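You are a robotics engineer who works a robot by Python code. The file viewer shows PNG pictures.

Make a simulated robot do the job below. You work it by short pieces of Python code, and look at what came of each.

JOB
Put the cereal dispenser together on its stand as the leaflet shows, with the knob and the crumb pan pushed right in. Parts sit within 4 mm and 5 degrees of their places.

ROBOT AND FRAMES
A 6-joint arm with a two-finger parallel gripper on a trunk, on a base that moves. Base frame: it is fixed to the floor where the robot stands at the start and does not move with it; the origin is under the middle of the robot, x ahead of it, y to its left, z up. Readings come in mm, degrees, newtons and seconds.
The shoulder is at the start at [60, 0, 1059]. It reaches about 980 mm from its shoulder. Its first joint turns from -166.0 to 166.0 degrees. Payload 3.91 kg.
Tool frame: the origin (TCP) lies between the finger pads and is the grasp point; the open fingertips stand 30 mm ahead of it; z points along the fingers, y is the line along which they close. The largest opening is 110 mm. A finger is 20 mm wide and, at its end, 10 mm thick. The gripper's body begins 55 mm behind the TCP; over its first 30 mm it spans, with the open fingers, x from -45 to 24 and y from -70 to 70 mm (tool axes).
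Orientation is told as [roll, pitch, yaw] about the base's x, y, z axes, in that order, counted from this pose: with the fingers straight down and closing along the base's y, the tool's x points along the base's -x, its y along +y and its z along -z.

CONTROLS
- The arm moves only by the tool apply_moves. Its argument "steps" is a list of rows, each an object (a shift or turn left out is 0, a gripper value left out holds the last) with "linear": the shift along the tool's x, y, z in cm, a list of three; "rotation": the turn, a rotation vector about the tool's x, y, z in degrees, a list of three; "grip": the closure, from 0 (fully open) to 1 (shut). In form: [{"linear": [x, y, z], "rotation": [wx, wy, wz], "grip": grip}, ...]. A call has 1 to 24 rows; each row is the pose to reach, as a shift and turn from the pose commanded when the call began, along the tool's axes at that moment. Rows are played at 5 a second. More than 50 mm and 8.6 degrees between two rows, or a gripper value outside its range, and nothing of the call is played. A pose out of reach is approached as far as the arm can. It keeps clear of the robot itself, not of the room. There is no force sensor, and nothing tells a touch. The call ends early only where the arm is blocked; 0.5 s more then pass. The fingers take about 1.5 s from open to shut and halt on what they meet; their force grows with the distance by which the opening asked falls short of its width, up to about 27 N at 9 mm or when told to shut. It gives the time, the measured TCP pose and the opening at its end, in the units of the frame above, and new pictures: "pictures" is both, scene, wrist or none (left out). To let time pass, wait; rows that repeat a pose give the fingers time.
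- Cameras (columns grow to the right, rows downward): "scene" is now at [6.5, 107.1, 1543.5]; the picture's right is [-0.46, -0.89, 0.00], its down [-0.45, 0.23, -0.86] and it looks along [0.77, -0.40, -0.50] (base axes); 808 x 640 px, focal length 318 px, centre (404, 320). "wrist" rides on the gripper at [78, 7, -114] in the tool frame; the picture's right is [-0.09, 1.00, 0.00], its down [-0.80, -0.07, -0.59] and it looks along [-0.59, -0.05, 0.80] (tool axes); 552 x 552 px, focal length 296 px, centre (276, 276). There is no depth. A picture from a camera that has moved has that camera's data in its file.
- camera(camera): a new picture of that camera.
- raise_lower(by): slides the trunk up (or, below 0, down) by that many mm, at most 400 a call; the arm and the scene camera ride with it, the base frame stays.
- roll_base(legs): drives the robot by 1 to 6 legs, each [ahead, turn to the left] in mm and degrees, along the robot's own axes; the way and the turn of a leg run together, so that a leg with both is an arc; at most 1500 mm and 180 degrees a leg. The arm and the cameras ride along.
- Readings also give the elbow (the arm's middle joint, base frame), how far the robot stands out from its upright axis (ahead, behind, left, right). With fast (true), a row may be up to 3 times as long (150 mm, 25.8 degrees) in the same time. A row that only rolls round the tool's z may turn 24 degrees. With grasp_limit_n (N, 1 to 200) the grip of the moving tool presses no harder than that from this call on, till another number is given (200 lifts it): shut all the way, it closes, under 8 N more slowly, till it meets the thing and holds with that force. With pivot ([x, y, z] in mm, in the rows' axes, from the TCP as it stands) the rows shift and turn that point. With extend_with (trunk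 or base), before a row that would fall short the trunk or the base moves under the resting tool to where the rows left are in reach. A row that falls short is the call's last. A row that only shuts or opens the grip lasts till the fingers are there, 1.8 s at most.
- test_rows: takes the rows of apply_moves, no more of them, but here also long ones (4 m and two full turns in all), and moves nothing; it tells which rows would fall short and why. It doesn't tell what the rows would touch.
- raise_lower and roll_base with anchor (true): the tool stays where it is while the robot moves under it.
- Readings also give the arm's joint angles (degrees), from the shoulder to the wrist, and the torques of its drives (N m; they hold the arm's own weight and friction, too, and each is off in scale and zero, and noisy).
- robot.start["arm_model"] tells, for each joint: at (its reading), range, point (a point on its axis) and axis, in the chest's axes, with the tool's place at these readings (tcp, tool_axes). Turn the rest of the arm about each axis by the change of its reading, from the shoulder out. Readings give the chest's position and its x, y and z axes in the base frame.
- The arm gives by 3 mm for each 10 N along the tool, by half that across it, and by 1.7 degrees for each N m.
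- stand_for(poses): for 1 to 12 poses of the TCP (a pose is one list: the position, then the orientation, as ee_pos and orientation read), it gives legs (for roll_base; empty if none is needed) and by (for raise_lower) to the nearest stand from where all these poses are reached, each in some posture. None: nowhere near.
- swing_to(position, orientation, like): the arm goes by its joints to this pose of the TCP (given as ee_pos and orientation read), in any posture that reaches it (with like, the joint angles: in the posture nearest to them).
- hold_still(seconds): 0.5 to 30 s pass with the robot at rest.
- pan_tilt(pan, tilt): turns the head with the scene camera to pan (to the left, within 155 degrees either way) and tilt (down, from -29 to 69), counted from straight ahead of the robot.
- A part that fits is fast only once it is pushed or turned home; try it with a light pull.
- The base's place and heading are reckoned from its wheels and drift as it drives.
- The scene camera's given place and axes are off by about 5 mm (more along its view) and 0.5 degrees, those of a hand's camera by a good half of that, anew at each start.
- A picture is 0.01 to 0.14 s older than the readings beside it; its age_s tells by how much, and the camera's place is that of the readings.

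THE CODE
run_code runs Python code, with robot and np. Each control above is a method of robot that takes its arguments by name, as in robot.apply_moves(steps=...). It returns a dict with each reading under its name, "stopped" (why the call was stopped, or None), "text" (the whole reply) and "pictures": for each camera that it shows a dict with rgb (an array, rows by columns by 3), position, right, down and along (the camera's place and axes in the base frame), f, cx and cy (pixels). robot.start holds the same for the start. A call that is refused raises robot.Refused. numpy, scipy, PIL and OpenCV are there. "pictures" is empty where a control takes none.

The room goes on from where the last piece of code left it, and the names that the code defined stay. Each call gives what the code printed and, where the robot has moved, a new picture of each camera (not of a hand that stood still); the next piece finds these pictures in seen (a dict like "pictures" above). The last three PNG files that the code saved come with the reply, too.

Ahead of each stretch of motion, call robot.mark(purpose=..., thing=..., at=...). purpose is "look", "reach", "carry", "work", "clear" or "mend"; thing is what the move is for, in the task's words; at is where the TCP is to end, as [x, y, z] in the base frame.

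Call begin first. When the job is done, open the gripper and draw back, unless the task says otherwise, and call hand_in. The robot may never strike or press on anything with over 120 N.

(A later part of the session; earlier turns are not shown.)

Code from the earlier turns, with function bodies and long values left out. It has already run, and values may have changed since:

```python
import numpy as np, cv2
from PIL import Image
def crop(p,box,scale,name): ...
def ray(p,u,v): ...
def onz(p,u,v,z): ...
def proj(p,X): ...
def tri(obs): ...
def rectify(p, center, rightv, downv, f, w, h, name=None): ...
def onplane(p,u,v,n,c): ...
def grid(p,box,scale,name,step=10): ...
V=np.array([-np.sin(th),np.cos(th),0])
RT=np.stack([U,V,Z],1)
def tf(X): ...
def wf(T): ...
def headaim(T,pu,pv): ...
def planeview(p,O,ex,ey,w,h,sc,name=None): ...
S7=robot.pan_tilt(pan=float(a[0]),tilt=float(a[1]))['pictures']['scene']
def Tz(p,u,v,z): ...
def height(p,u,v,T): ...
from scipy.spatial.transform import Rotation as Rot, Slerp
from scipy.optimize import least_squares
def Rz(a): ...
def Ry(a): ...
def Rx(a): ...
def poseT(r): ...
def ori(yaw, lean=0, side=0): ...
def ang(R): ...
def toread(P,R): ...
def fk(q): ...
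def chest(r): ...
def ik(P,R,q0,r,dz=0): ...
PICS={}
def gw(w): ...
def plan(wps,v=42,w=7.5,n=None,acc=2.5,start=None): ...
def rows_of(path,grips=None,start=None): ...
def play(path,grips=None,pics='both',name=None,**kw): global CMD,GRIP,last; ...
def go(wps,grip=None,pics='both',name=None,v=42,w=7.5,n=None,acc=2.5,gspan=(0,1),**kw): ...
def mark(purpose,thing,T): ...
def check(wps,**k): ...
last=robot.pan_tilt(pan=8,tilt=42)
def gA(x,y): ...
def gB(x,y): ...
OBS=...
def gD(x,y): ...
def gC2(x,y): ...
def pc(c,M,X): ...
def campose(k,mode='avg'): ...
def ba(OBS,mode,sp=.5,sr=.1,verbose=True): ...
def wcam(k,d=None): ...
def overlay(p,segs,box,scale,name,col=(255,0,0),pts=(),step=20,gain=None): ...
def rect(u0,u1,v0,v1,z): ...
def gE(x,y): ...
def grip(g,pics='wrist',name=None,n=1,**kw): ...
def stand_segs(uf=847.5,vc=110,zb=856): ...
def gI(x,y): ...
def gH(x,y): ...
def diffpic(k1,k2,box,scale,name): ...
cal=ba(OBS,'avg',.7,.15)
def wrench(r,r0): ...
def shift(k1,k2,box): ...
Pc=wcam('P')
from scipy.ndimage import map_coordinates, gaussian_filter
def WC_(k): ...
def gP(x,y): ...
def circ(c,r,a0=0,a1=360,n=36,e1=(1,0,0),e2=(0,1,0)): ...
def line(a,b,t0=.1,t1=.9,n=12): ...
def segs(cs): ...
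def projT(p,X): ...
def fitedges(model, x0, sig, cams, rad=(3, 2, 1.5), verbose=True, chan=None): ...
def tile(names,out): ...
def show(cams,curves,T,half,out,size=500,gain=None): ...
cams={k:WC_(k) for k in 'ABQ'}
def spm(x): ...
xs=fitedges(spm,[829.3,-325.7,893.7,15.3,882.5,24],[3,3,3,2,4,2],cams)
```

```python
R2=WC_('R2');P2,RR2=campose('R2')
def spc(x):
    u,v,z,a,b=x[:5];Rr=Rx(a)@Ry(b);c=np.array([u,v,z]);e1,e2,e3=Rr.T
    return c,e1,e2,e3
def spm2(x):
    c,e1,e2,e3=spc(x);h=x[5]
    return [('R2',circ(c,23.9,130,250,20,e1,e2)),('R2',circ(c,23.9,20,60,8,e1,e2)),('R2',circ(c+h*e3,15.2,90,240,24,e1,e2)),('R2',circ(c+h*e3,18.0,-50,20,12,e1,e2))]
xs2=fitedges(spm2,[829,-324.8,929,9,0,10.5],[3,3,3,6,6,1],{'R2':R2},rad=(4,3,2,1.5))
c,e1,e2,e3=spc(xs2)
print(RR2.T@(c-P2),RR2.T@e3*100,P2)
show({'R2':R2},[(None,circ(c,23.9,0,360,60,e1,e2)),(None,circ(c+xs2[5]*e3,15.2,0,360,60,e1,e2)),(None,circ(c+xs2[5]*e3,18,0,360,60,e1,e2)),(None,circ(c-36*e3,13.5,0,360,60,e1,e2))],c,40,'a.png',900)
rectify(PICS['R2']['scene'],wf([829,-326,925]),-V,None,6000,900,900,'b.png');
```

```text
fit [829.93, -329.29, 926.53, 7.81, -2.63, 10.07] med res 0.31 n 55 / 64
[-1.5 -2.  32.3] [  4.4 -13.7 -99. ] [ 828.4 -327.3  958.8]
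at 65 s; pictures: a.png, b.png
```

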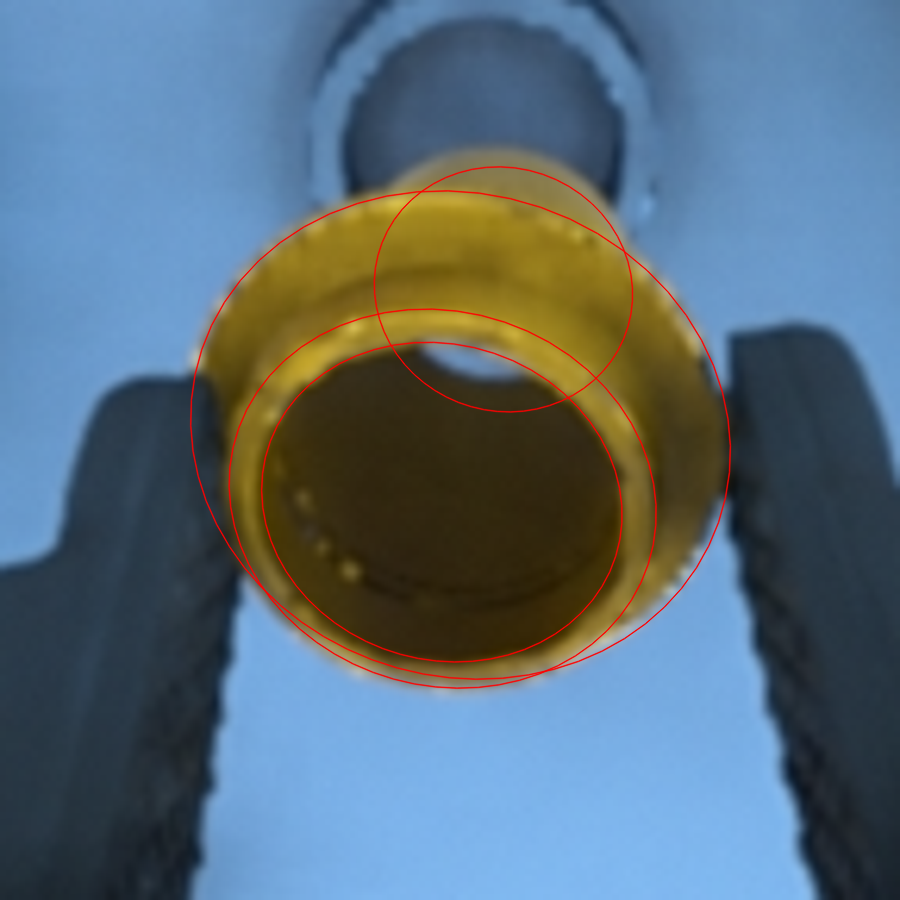

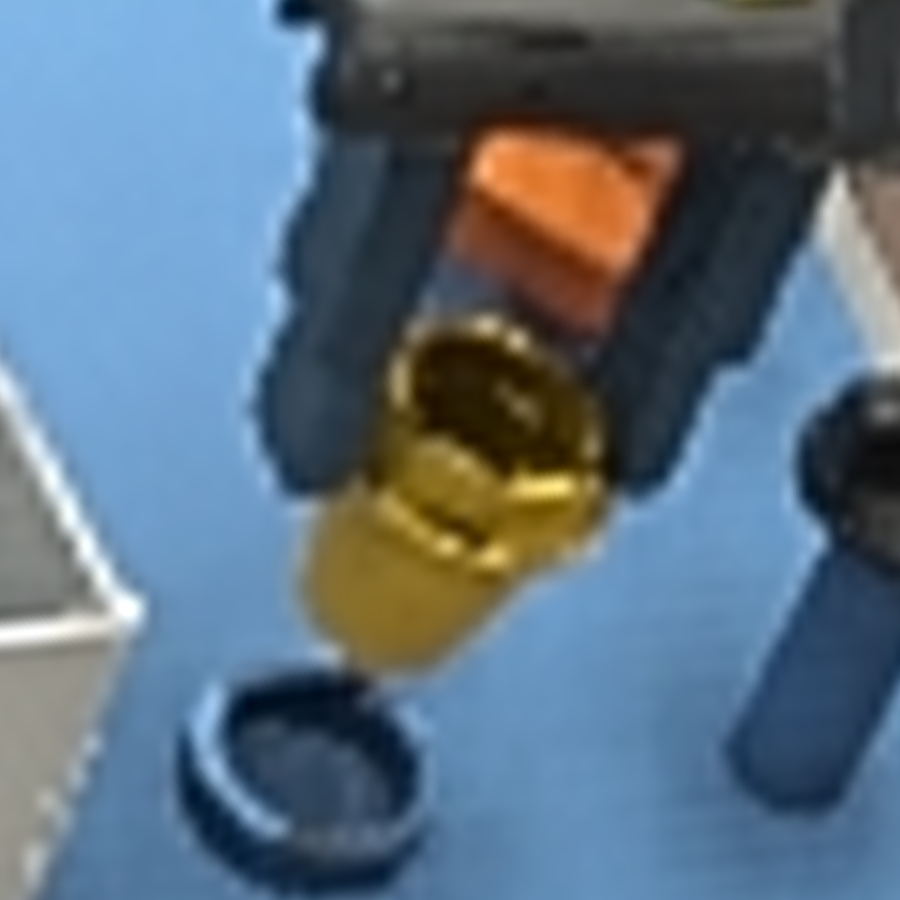

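```python
q=projT(R2,[c])[0];d=(wf(c)-R2['position'])@R2['along'];h=int(40*296/d);bx=(int(q[0])-h,int(q[1])-h);sc=900/(2*h)
def gS(pts): return np.array(pts)/sc+bx
fl=gS([(194,355),(235,285),(330,213),(440,192),(540,215),(640,275),(700,350),(727,440),(690,555),(610,640)])
ni=gS([(268,470),(300,385),(420,340),(530,368),(600,440),(621,510),(590,600),(520,648),(450,658),(350,628),(285,550)])
bo=gS([(410,180),(450,155),(500,147),(560,163),(600,200)])
def dist(p,curve,pts):
    q=projT(p,curve);a=q[:-1];b=q[1:];out=[]
    for x in pts:
        t=np.clip(((x-a)*(b-a)).sum(1)/((b-a)**2).sum(1),0,1);e=a+t[:,None]*(b-a)-x;out.append(np.linalg.norm(e,axis=1).min())
    return np.array(out)
def f(x):
    c,e1,e2,e3=spc(x)
    return np.r_[dist(R2,circ(c-e3*.5,23.9,0,360,200,e1,e2),fl),dist(R2,circ(c+x[5]*e3,15.2,0,360,200,e1,e2),ni),dist(R2,circ(c-x[6]*e3,x[7],90,270,200,e1,e2),bo),(x[5]-10)/1,(x[6]-37)/1.5,(x[7]-14.5)/1]
o=least_squares(f,[829,-328,927,12,-2,10,37,14.5]);print(o.x,np.abs(o.fun).mean())
c2,e1,e2,e3=spc(o.x);SP_c=RR2.T@(c2-P2);SP_up=RR2.T@e3;print(SP_c,SP_up*100)
show({'R2':R2},[(None,circ(c2-.5*e3,23.9,0,360,60,e1,e2)),(None,circ(c2+o.x[5]*e3,15.2,0,360,60,e1,e2)),(None,circ(c2+o.x[5]*e3,18,0,360,60,e1,e2)),(None,circ(c2-o.x[6]*e3,o.x[7],0,360,60,e1,e2))],c,40,'a.png',900)
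```

```text
[ 830.5 -329.6  925.5    7.3   -1.8    9.3   37.4   14.6] 0.4395054091522372
[-2.1 -2.3 33.3] [  3.  -12.8 -99.1]
at 65 s; pictures: a.png
```

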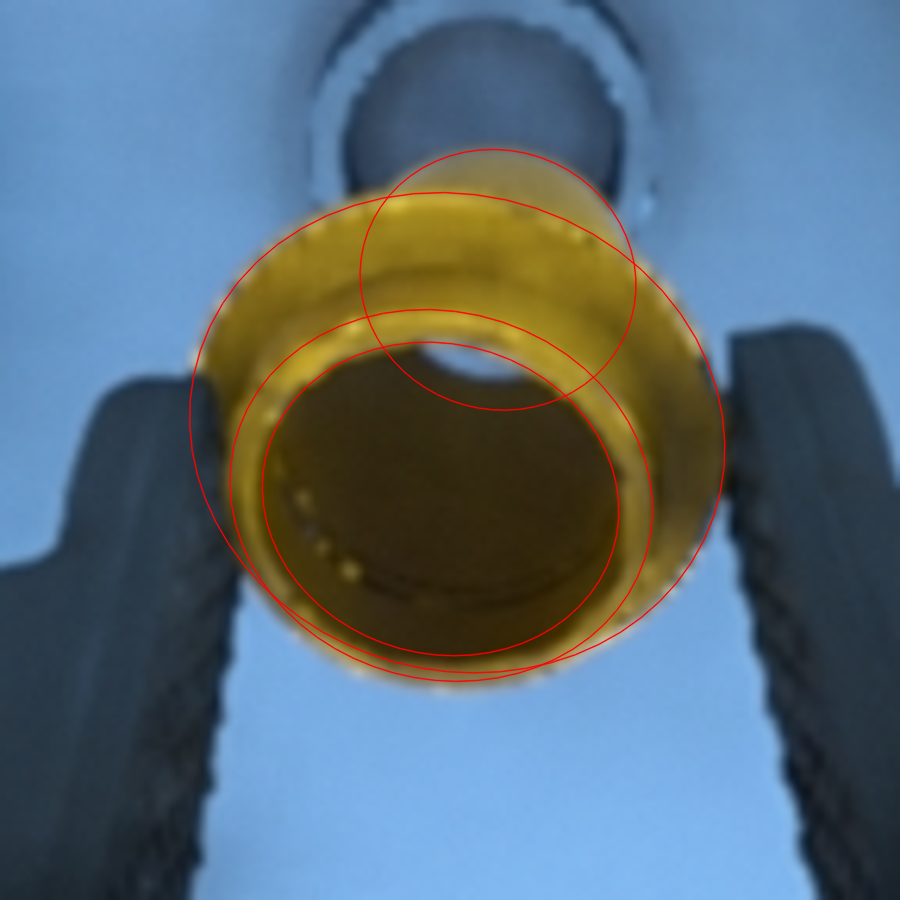

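```python
mark('mend','spout',[828.4,-325.4,917])
go([([828.4,-325.2,915.3],ori(0))],v=16,pics=None)
play([(np.array([828.4,-325.0,915.3]),ori(0)),(np.array([828.4,-324.8,916]),ori(0)),(np.array([828.4,-324.6,917.2]),ori(0))],[gw(52)]*3,name='R3')
R3=WC_('R3')
def spm3(x):
    c,e1,e2,e3=spc(x);h=x[5]
    return [('R3',circ(c,23.7,95,265,24,e1,e2)),('R3',circ(c+h*e3,15.2,0,360,36,e1,e2))]
x3=fitedges(spm3,[828.5,-325.4,882.5,0,0,10],[3,3,2,2,2,1],{'R3':R3},rad=(4,3,2,1.5))
c,e1,e2,e3=spc(x3);P3,RR3=campose('R3');print(RR3.T@(c-P3),P3)
show({'R3':R3},[(None,circ(c,23.7,0,360,60,e1,e2)),(None,circ(c+x3[5]*e3,15.2,0,360,60,e1,e2))],c,45,'a.png',900)
```

```text
t 66.5 P [ 827.  -326.9  915.1] ang [-0.1  0.1  0. ] err [-1.4 -1.7 -0.2] [-0.  -0.1 -0. ] w 42.7 q [18.8, 39.4, 0.0, 94.0, 0.0, 46.5, -21.2] tq [-0.6, -23.06, 0.41, -7.35, -0.13, 0.09, 0.12]
t 67.6 P [ 828.2 -325.3  916.5] ang [-0.1 -0.   0. ] err [-0.2 -0.7 -0.7] [ 0.   0.  -0.1] w 52.5 q [18.7, 39.2, 0.0, 94.0, 0.0, 46.7, -21.1] tq [-0.29, -23.18, 0.72, -7.35, -0.02, 0.11, 0.03]
fit [828.68, -325.14, 883.42, -0.19, -1.87, 11.49] med res 0.39 n 60 / 60
[-0.4  0.4 33.6] [ 828.3 -325.5  917. ]
at 68 s; pictures: scene, wrist, a.png
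```

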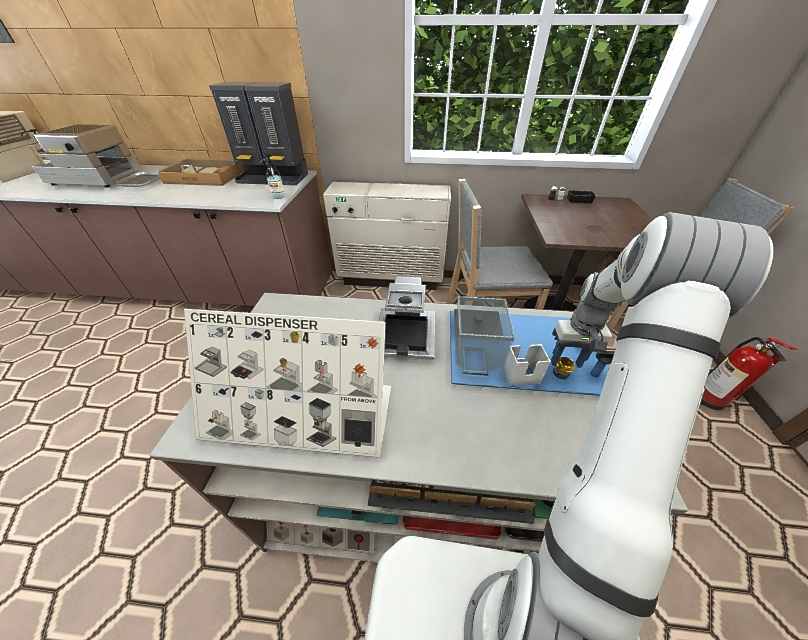

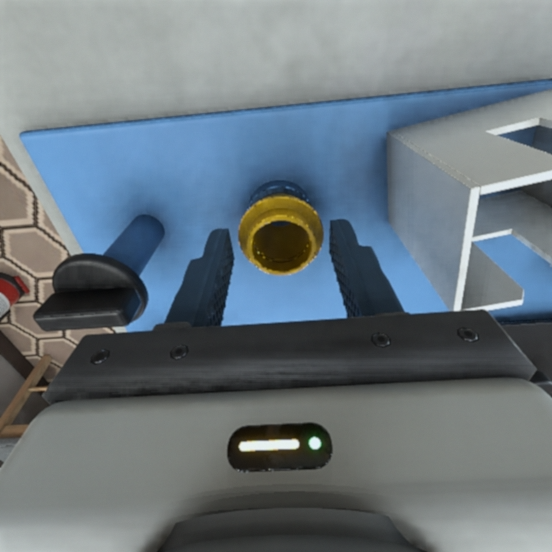

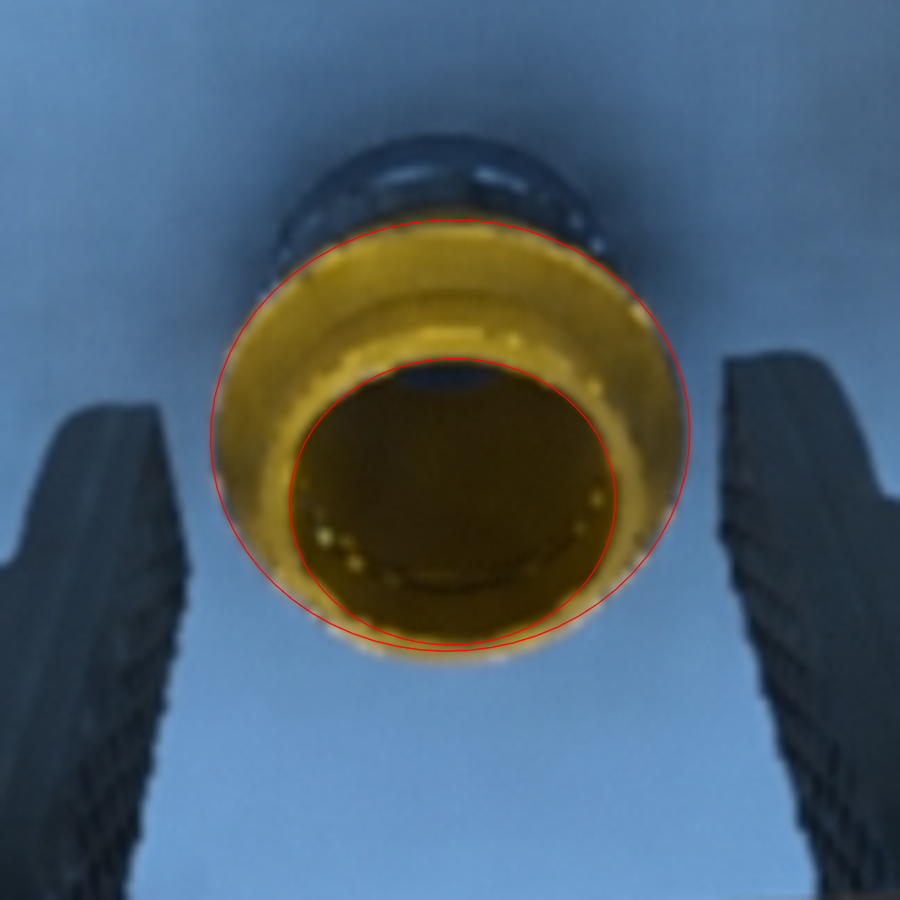

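```python
play([(np.array([828.5,-324.4,916.8]),ori(0))],[gw(50)],None)
grip(1.0,name='R4')
if last['gripper_width']<39.5:
    mark('carry','spout',[928.7,106.1,1020])
    go([([828.5,-324,975],ori(0))],v=25,name='R5')
    R5w=WC_('R5');P5,RR5=campose('R5')
    def spm3(x):
        c,e1,e2,e3=spc(x);h=x[5]
        return [('R5',circ(c,23.7,125,235,24,e1,e2)),('R5',circ(c+h*e3,15.2,0,360,36,e1,e2))]
    x3=fitedges(spm3,[*(P5+[0,0,-33.5]),0,0,10.5],[3,3,1,2,2,1],{'R5':R5w},rad=(4,3,2,1.5))
    c,e1,e2,e3=spc(x3);print(RR5.T@(c-P5),P5)
    show({'R5':R5w},[(None,circ(c,23.7,0,360,60,e1,e2)),(None,circ(c+x3[5]*e3,15.2,0,360,60,e1,e2)),(None,circ(c-37.4*e3,14.6,0,360,60,e1,e2))],c,45,'a.png',900)
```

```text
t 68.5 P [ 828.5 -324.4  916.5] ang [-0.1 -0.   0. ] err [ 0.   0.  -0.3] [ 0.   0.  -0.1] w 49.5 q [18.7, 39.4, 0.0, 93.9, 0.0, 46.8, -21.0] tq [-0.53, -22.71, 0.83, -7.53, -0.09, -0.02, 0.04]
t 69.3 P [ 828.6 -324.5  917. ] ang [-0.1  0.1  0. ] err [ 0.1 -0.1  0.2] [-0.  -0.1 -0. ] w 36.2 q [18.7, 39.3, 0.0, 93.9, 0.0, 46.7, -21.1] tq [0.67, -22.98, 0.71, -5.62, -0.11, 0.32, -0.01]
t 70.6 P [ 827.4 -326.1  972.5] ang [-0.1 -0.  -0.1] err [-1.1 -2.1 -2.5] [-0.1  0.  -0. ] w 36.2 q [18.7, 34.7, 0.0, 91.8, -0.1, 53.5, -21.1] tq [0.12, -21.68, 0.81, -7.73, 0.0, 0.01, 0.01]
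fit [828.39, -325.83, 940.05, 0.2, -4.39, 10.8] med res 0.21 n 55 / 60
[-0.2  0.1 33. ] [ 828.2 -325.9  973. ]
at 71 s; pictures: scene, wrist, a.png
```

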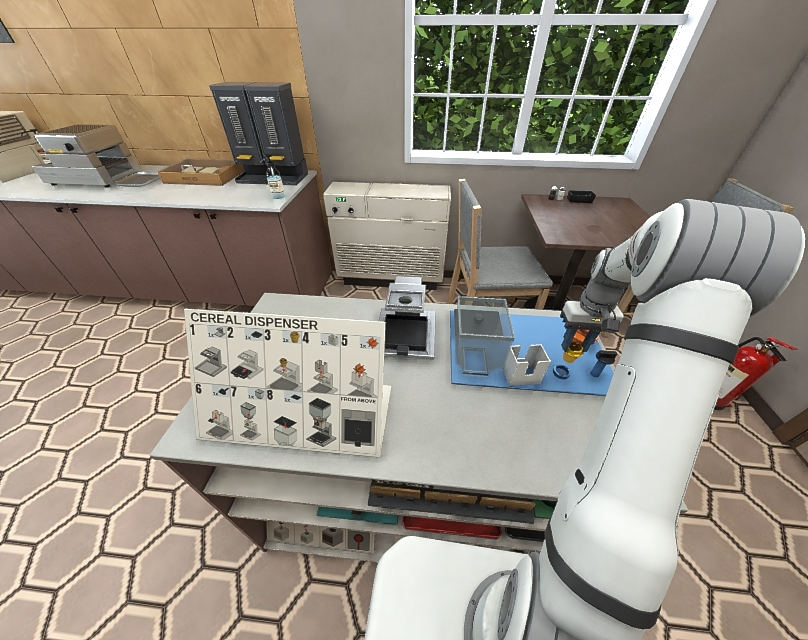

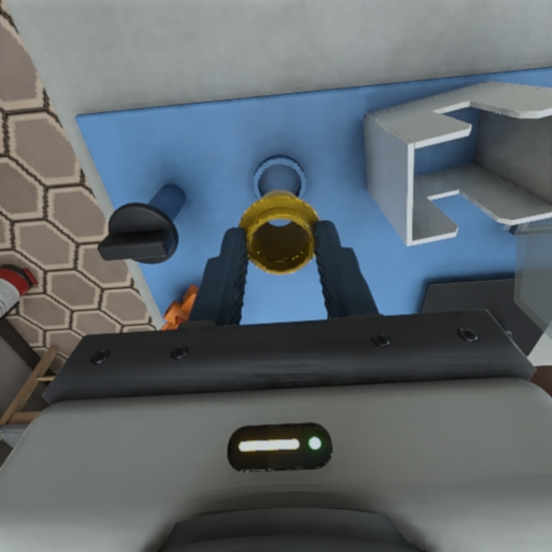

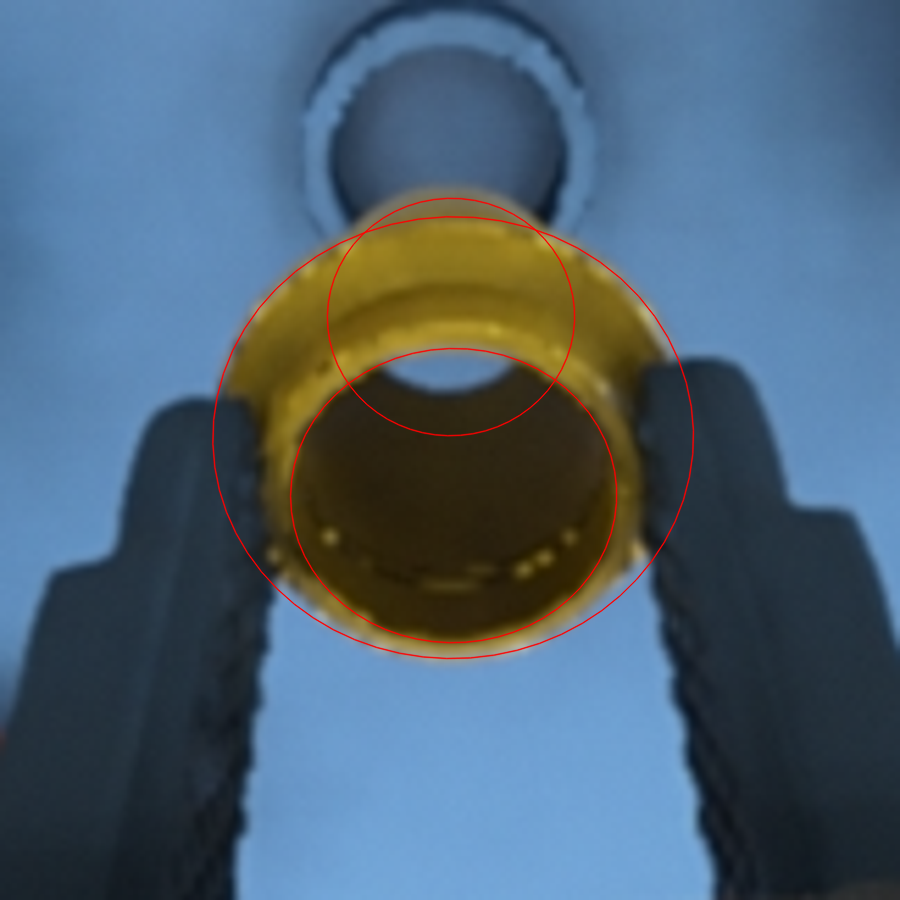

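```python
go([([836,-285,1070],ori(0)),([860,-170,1120],ori(0)),([912,50,1122],ori(0)),([928.5,106,1100],ori(0))],name='T',v=42)
Tc=WC_('T')
overlay(Tc,segs([circ([928.7,106.1,984],19)]),(170,100,400,290),6,'a.png')
```

```text
t 74.1 P [ 927.9  105.7 1100.4] ang [-0.1 -0.   0. ] err [-0.6 -0.3  0.4] [ 0.   0.  -0.1] w 36.2 q [-21.7, 43.9, 0.0, 54.7, 0.0, 81.4, 19.3] tq [0.43, -25.87, 0.79, -9.06, 0.06, 0.1, -0.02]
at 74 s; pictures: scene, wrist, a.png
```

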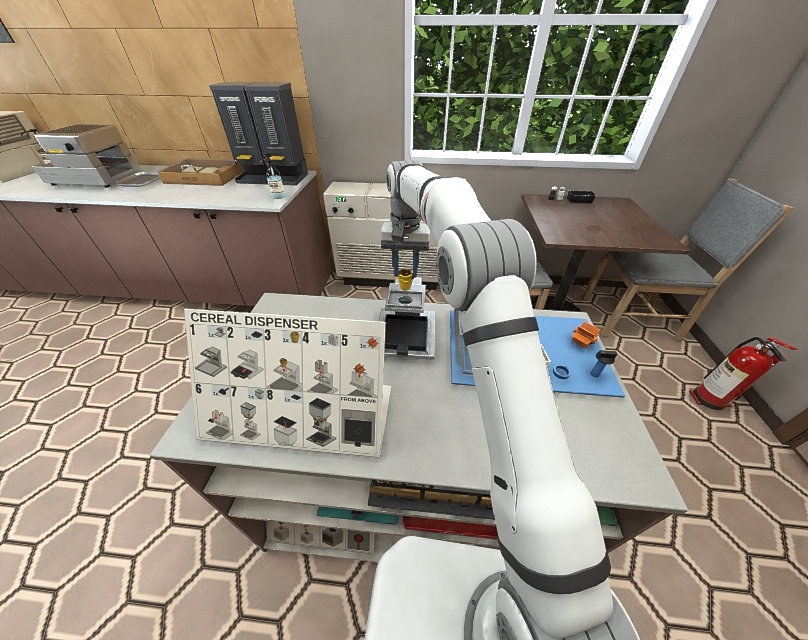

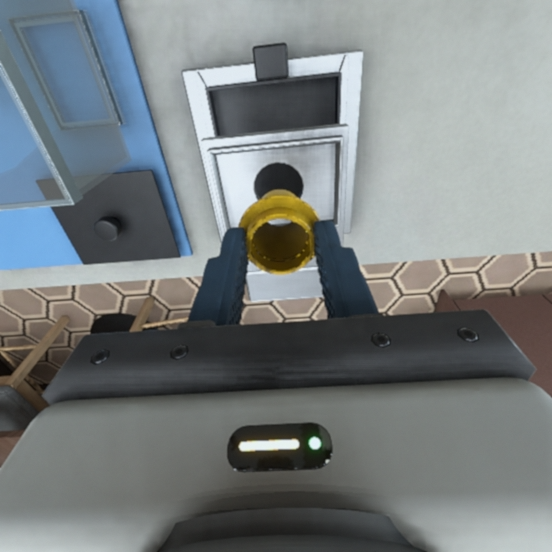

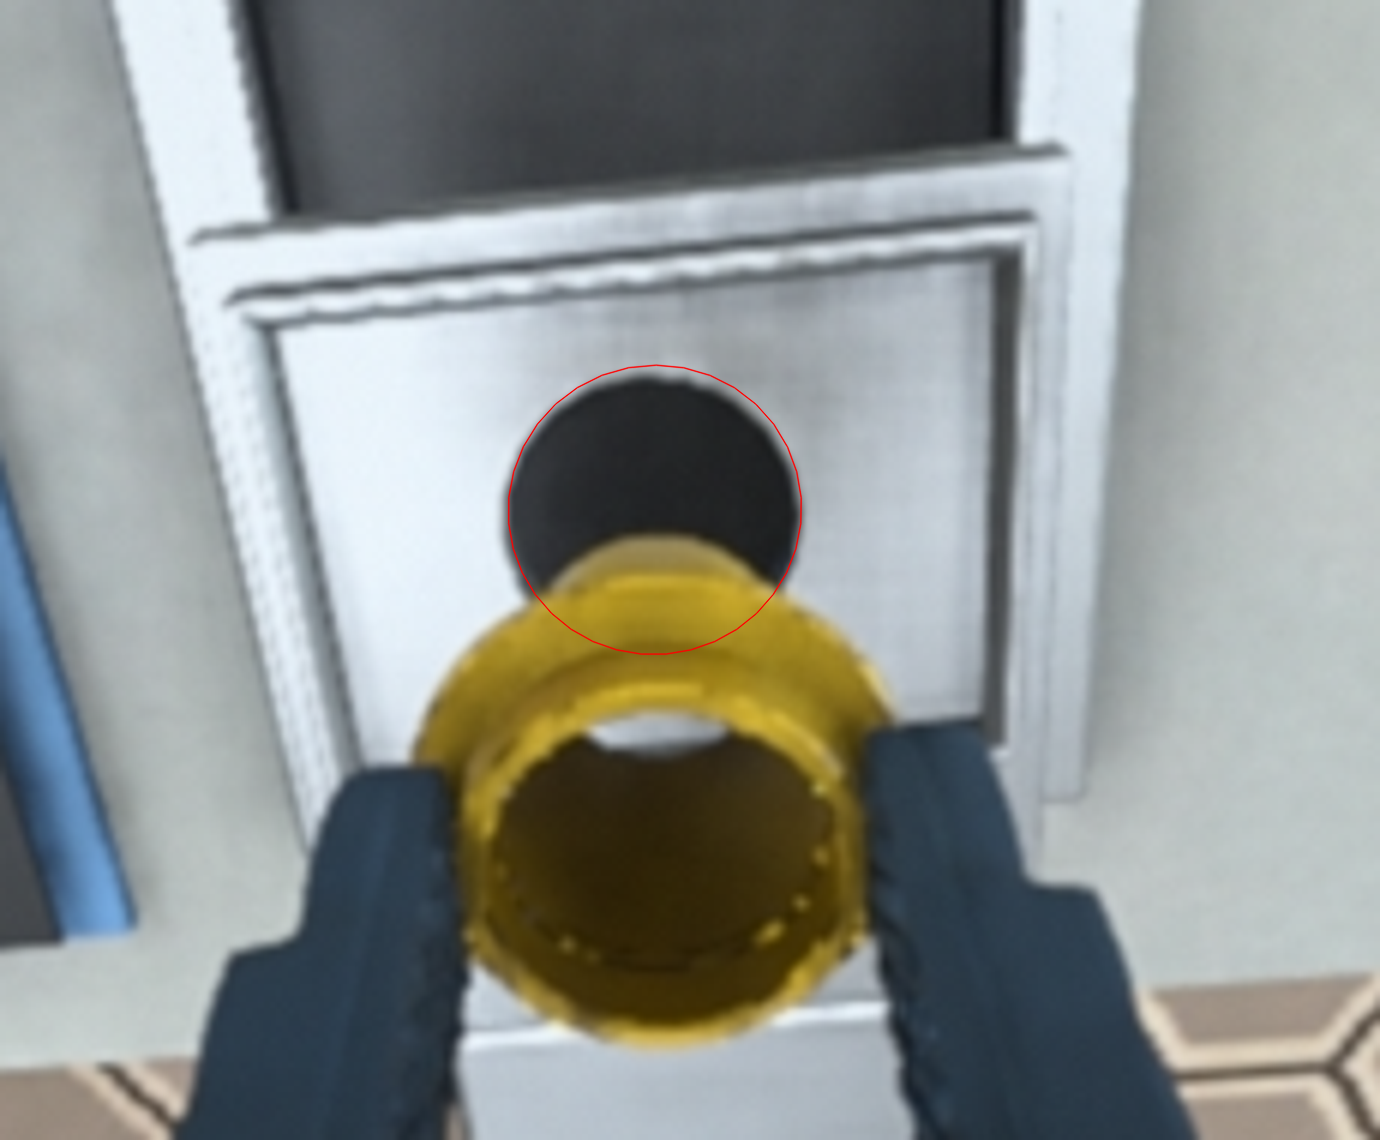

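```python
def fitmv(model,x0,sig,cams,rad=(3,2,1.5),sp=.6,sr=.1,wt=1,**kw):
    ks=list(cams);n=len(x0)
    def m2(y):
        out=[]
        for k,c in model(y[:n]):
            d=y[n+6*ks.index(k):][:6];o=tf(cams[k]['position'])
            out.append((k,(c-o)@Rot.from_rotvec(np.radians(d[3:])).as_matrix().T+o+d[:3]))
        return out
    y=fitedges(m2,np.r_[x0,np.zeros(6*len(ks))],np.r_[sig,([sp]*3+[sr]*3)*len(ks)],cams,rad,verbose=False,**kw)
    print('fit',y[:n].round(2).tolist());print({k:y[n+6*i:][:6].round(2).tolist() for i,k in enumerate(ks)})
    return y[:n],m2(y),{k:y[n+6*i:][:6] for i,k in enumerate(ks)}
cams={k:WC_(k) for k in ['P','T']}
def shm(x):
    u,v,z,r_,yaw,fr,bz,bf,bw,bb=x;Rr=Rz(yaw);o=np.array([u,v,0])
    L=lambda a,b,t0=.1,t1=.9:line(Rr@a+o,Rr@b+o,t0,t1,10)
    out=[('P',circ([u,v,z],r_,0,360,36)),('T',circ([u,v,z],r_,70,290,24))]
    for k in 'PT':
        out+=[(k,L([-fr,-50,z],[-fr,50,z])),(k,L([-bf,-bw,bz],[-bf,-20,bz])),(k,L([-bf,bw,bz],[-bf,20,bz])),(k,L([-bf,-bw,bz],[bb,-bw,bz],.05,.6)),(k,L([-bf,bw,bz],[bb,bw,bz],.05,.5))]
    return out
xh,cv_,dd=fitmv(shm,[929,106,984,19,.3,38.5,854.5,80,89,117],[3,3,4,1,1,2,1,3,2,3],cams)
show(cams,cv_,[900,106,960],90,'a.png',800)
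print(campose('T')[0])
```

```text
fit [928.54, 104.46, 987.76, 18.81, 0.24, 38.79, 854.2, 77.93, 88.54, 117.0]
{'P': [-0.23, 0.03, 0.03, 0.35, 0.07, 0.02], 'T': [0.21, -0.08, -0.08, 0.33, -0.04, -0.02]}
[ 927.8  105.8 1100.5]
at 74 s; pictures: a.png
```

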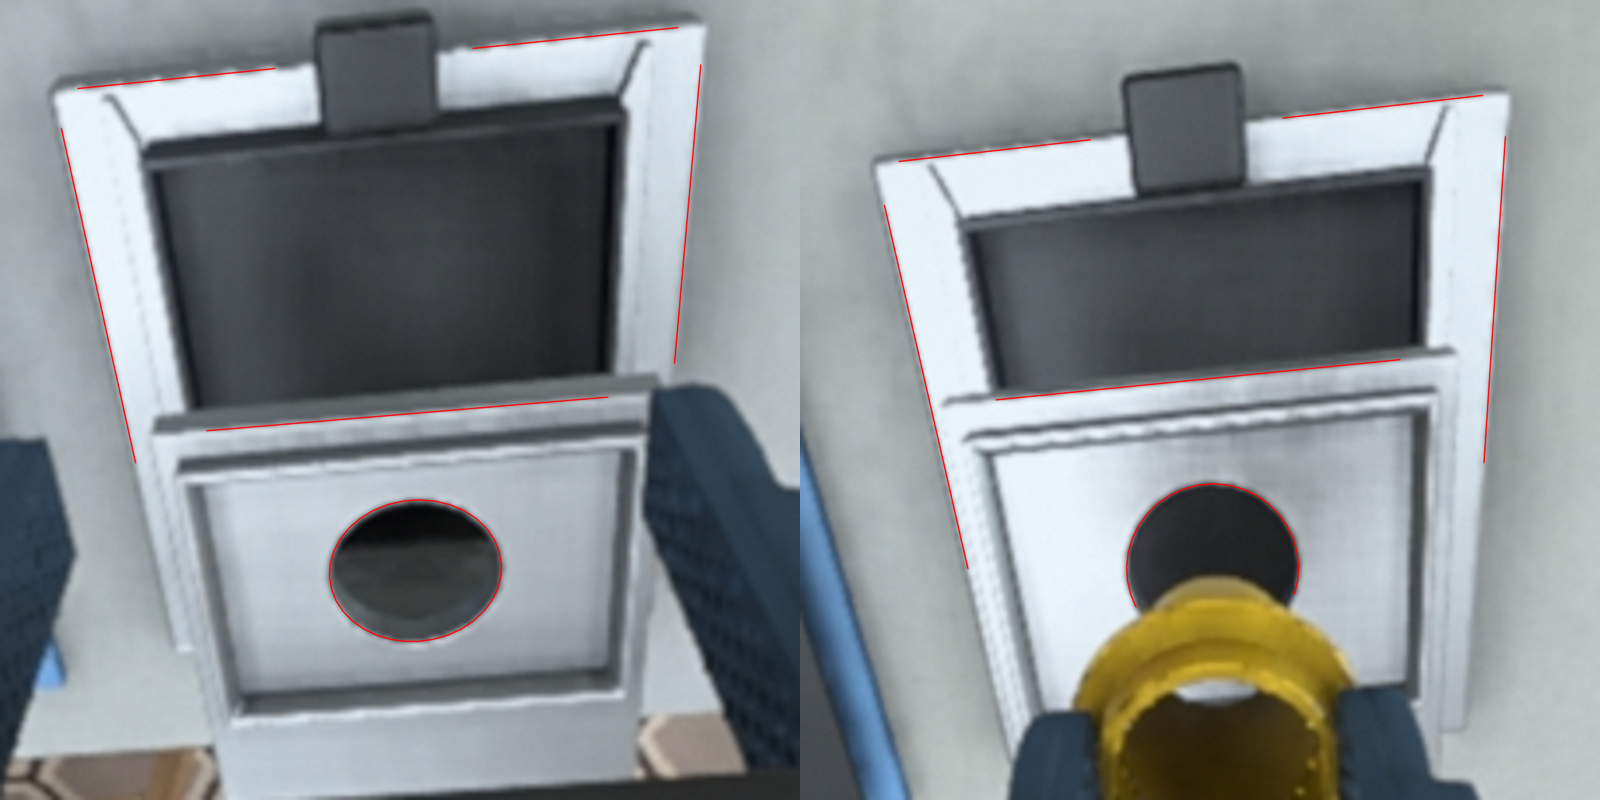

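```python
CMD=list(campose('T'))
go([([928.3,105.7,1062],ori(0)),([928.3,105.7,1021.5],ori(0))],v=13,name='U')
print(wrench(PICS['U']['r'],PICS['T']['r']),campose('U')[0])
diffpic('T','U',(150,130,420,330),5,'a.png');overlay(WC_('U'),segs([circ([928.5,105.7,990],24)]),(150,130,420,330),5,'b.png')
```

```text
t 76.0 P [ 928.3  105.7 1025.3] ang [-0.1  0.1  0. ] err [-0.   0.   3.8] [-0.  -0.1 -0. ] w 36.2 q [-21.5, 46.2, 0.0, 62.3, 0.0, 71.4, 19.1] tq [1.78, -19.15, 0.29, -5.36, -0.74, 0.02, 0.05]
('F', [-0.7, 1.9, 10.2], 'M', [0.39, 0.21, 0.07]) [ 928.2  105.  1025.3]
at 76 s; pictures: scene, wrist, a.png, b.png
```

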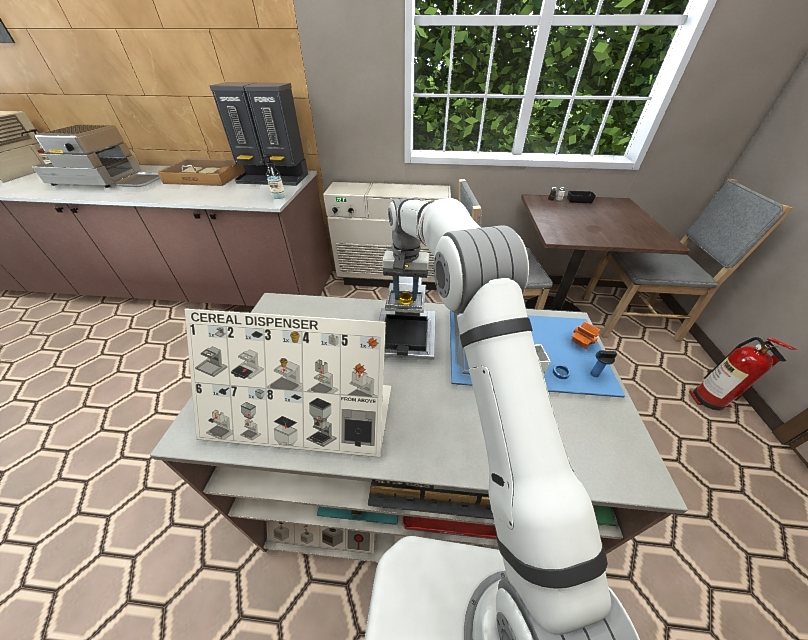

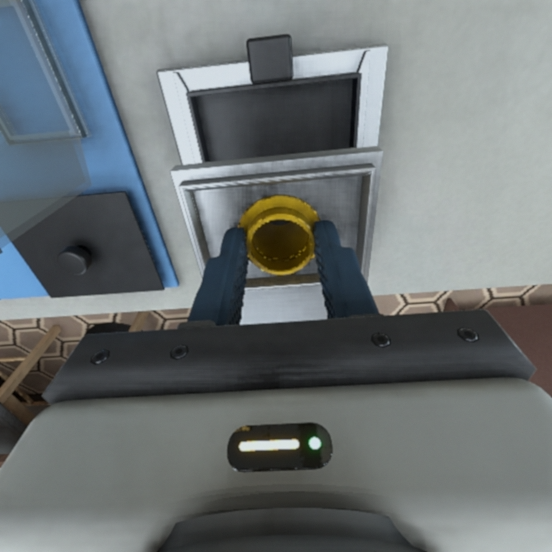

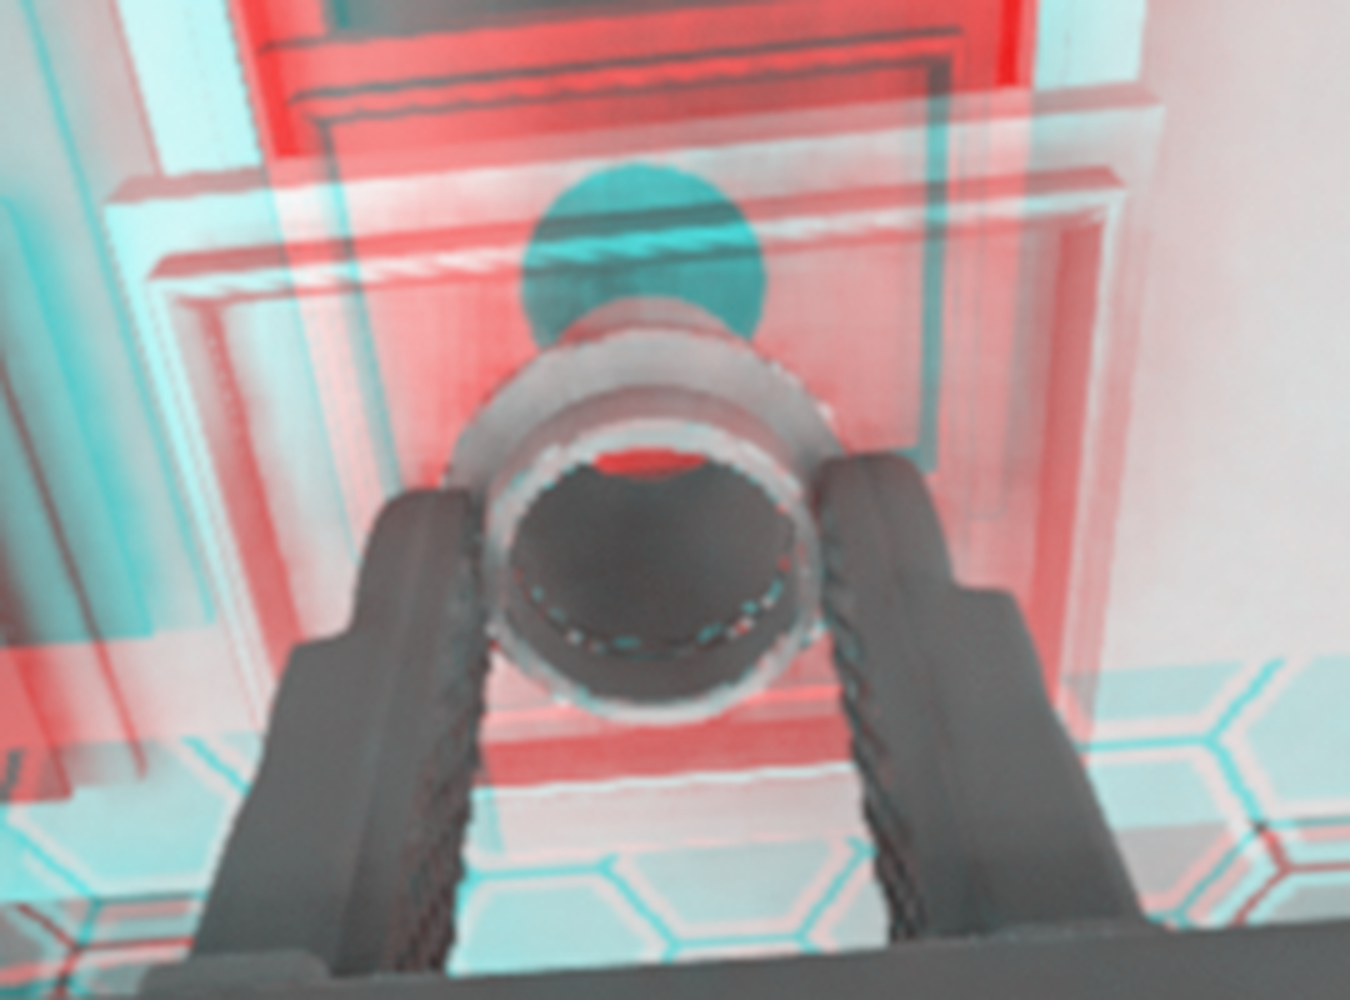

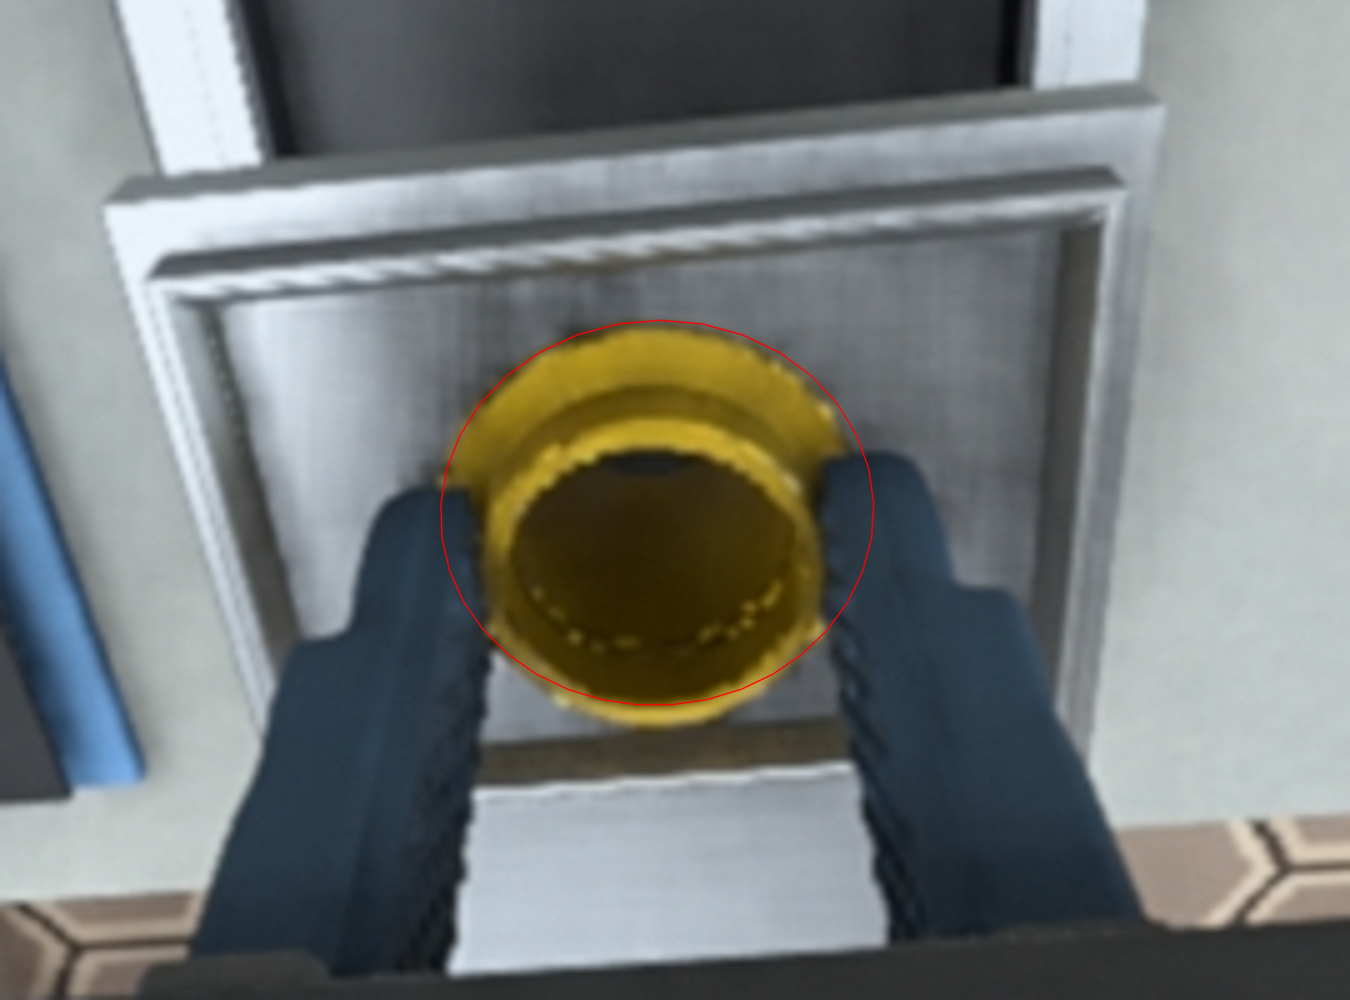

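```python
def gU(x,y): return (150+x/5,130+y/5)
def gT(x,y): return (170+x/6,100+y/6)
OBS['sh_fr']=[('P',gP(450,628)),('T',gT(190,246)),('U',gU(104,207))]
OBS['sh_fl']=[('T',gT(1072,156)),('U',gU(1165,104))]
OBS['rim_fr']=[('P',gP(479,675)),('T',gT(226,306)),('U',gU(149,278))]
OBS['rim_fl']=[('P',gP(1016,628)),('T',gT(1038,220)),('U',gU(1127,187))]
OBS['st_br']=[('P',gP(478,877))]
OBS['st_bl']=[('T',gT(1085,797))]
OBS['mat_bl']=[('P',gP(347,916)),('T',gT(133,932)),('U',gU(140,780))]
OBS['lid_fl']=[('T',gT(63,942)),('U',gU(71,797))]
OBS['st_fr']+=[('P',gP(333,236))];OBS['st_fl']+=[('P',gP(1085,156))]
cal=ba(OBS,'avg',.6,.12);CC,MC=cal[0],cal[1]
Uc=WC_('U')
for z in (986,989): print(z,[Tz(Uc,*gU(*q),z) for q in [(222,320),(1060,250),(1035,590),(296,640),(490,745),(845,718)]])
print([Tz(Uc,*gU(*q),996) for q in [(178,300),(1103,222),(1066,640),(262,650),(480,787),(850,760)]])
```

```text
avg cost 24.5 dc [ 1.  -2.9  2.9] dr [0.22, 0.31, 0.09] hw -0.71 sd [0.47, 0.41, 0.46, 0.15, 0.13, 0.09]
[ 0.2  0.   0.3  0.6 -0.3 -0.1 -0.4  0.2 -0.6  0.3 -0.4 -0.6  0.8 -0.1
  0.6 -0.1 -0.4  0.1  0.  -0.4]
pan_nl [ 881.  -203.2  868.6]
pan_nr [ 881.9 -330.5  869. ]
pan_fr [1009.3 -330.7  867.7]
tab_l [1035.4 -252.2  867.4]
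tab_r [1034.7 -281.4  869.5]
mat_fr [ 770.5 -468.6  843.8]
hou_tfr [ 786.9 -262.5  936.2]
spout_top [ 828.6 -325.2  891.6]
lid_nr [ 939.3 -188.5  858.4]
pan_fl [1008.6 -202.3  866.5]
pan_flb [1008.8 -202.5  847.4]
pan_frb [1009.8 -330.   848.8]
lid_fr [1058.8 -186.4  852.1]
mat_fl [770.8 -30.6 843.7]
foot [749.6 126.7 839.3]
strut [740.  212.4 835.1]
st_fl [849.  196.4 852.2]
rail_l [846.7 177.1 859.9]
hou_tfl [ 775.6 -178.6  933.5]
hou_bfl [ 775.1 -179.4  845.3]
st_fr [850.6  15.8 850.8]
rail_r [854.3  30.2 849.2]
sh_fr [889.5  54.4 987.2]
sh_fl [888.7 156.7 988.8]
rim_fr [894.5  59.4 995.2]
rim_fl [893.7 151.8 995.9]
mat_bl [1067.1  -31.2  844.4]
lid_fl [1060.2  -42.7  858.2]
{'A': [-0.25, 0.09, 0.07, -0.03, 0.04, -0.04], 'B': [0.51, 0.08, -0.27, 0.06, -0.03, 0.02], 'C': [-0.19, 0.04, 0.06, -0.02, 0.01, 0.03], 'D': [-0.4, 0.03, 0.2, 0.02, 0.04, 0.03], 'E': [0.31, -0.24, -0.05, -0.01, -0.02, -0.01], 'H': [0.29, 0.47, 0.24, 0.09, -0.08, 0.06], 'I': [0.27, -0.13, -0.33, 0.01, -0.01, -0.11], 'J': [-0.23, -0.03, 0.39, -0.01, -0.01, 0.07], 'K': [0.07, -0.28, -0.48, -0.01, 0.0, 0.01], 'P': [0.0, -0.15, 0.52, 0.0, 0.03, 0.0], 'T': [-0.9, 0.05, -0.0, -0.01, 0.06, -0.03], 'U': [0.4, 0.1, -0.34, 0.01, -0.02, 0.02]}
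986 [array([902.3,  62.6, 986. ]), array([902.7, 148.8, 986. ]), array([942.9, 149.3, 986. ]), array([941.9,  61.5, 986. ]), array([959.6,  82.4, 986. ]), array([959.4, 127. , 986. ])]
989 [array([901.3,  63.5, 989. ]), array([901.6, 148. , 989. ]), array([941. , 148.5, 989. ]), array([940. ,  62.5, 989. ]), array([957.4,  82.9, 989. ]), array([957.2, 126.7, 989. ])]
[array([896.4,  61.9, 996. ]), array([896.8, 149.9, 996. ]), array([943.5, 150.5, 996. ]), array([936.7,  60.6, 996. ]), array([958.4,  82.1, 996. ]), array([958.3, 126.4, 996. ])]
at 76 s; pictures: none, as the robot has not moved
```

```python
cams={k:WC_(k) for k in ['A','B','Q','R3','R5']}
def hou_lines(x):
    u,v,yaw,a,b,zt,zb,t,sw,sd=x[:10];Rr=Rz(yaw);o=np.array([u,v,0])
    L=lambda p,q,t0=.12,t1=.88,n=8:line(Rr@np.array(p,float)+o,Rr@np.array(q,float)+o,t0,t1,n)
    D={}
    for nm,sy in (('r',-1),('l',1)):
        D['to_'+nm]=L([-a,sy*b,zt],[a,sy*b,zt]);D['ti_'+nm]=L([-a+t,sy*(b-t),zt],[a-t,sy*(b-t),zt]);D['b_'+nm]=L([-a,sy*b,zb],[a,sy*b,zb])
        for nx,sx in (('f',-1),('b',1)):
            D['to_'+nx+nm]=L([sx*a,sy*(sw+4),zt],[sx*a,sy*b,zt],n=5);D['ti_'+nx+nm]=L([sx*(a-t),sy*(sw+4),zt],[sx*(a-t),sy*(b-t),zt],n=5)
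            D['v_'+nx+nm]=L([sx*a,sy*b,zb],[sx*a,sy*b,zt])
            D['so_'+nx+nm]=L([sx*a,sy*sw,zt-sd],[sx*a,sy*sw,zt-5],n=5);D['si_'+nx+nm]=L([sx*(a-t),sy*sw,zt-sd],[sx*(a-t),sy*sw,zt-5],n=5)
    for nx,sx in (('f',-1),('b',1)):
        D['b_'+nx]=L([sx*a,-b,zb],[sx*a,b,zb]);D['sbo_'+nx]=L([sx*a,-sw,zt-sd],[sx*a,sw,zt-sd],n=5);D['sbi_'+nx]=L([sx*(a-t),-sw,zt-sd],[sx*(a-t),sw,zt-sd],n=5)
    return D
sel={'A':'to_r ti_r to_l ti_l ti_fr ti_fl to_bl b_f v_fl sbi_f sbo_b','B':'to_r ti_r ti_br to_fr b_b v_br sbi_b sbo_f',
 'Q':'to_r ti_r ti_fr to_br b_f b_r v_br sbi_f sbo_b si_fr so_br so_bl v_fl','R3':'to_r ti_r ti_fr to_br b_f b_r v_br sbi_f sbo_b si_fr so_br','R5':'to_r ti_r ti_fr to_br b_f b_r v_br sbi_f sbo_b si_fr so_br so_bl v_fl'}
def hm(x):
    D=hou_lines(x);return [(k,D[n]) for k in sel for n in sel[k].split()]
xhou,cv_,dd=fitmv(hm,[809,-216.5,8,28,42,935,845,3,11.5,45],[2,2,1,1,1,2,2,.5,1,3],cams)
show({k:cams[k] for k in ['A','Q','R5']},cv_,[809,-217,900],75,'a.png',600)
# hopper
cams2={k:WC_(k) for k in ['A','H','P','T']}
show(cams2,[],[848,-96,960],130,'b.png',480)
```

```text
fit [808.71, -217.38, 9.02, 28.7, 41.7, 935.48, 846.43, 2.95, 10.67, 50.0]
{'A': [0.06, -0.14, 1.7, 0.08, -0.01, 0.02], 'B': [-0.65, 0.09, 0.1, -0.02, -0.08, -0.11], 'Q': [-0.22, 0.05, -0.17, 0.27, 0.03, 0.01], 'R3': [0.69, -0.0, 0.26, 0.24, 0.02, 0.01], 'R5': [0.11, -0.07, -0.54, 0.26, 0.09, 0.01]}
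at 76 s; pictures: a.png, b.png
```

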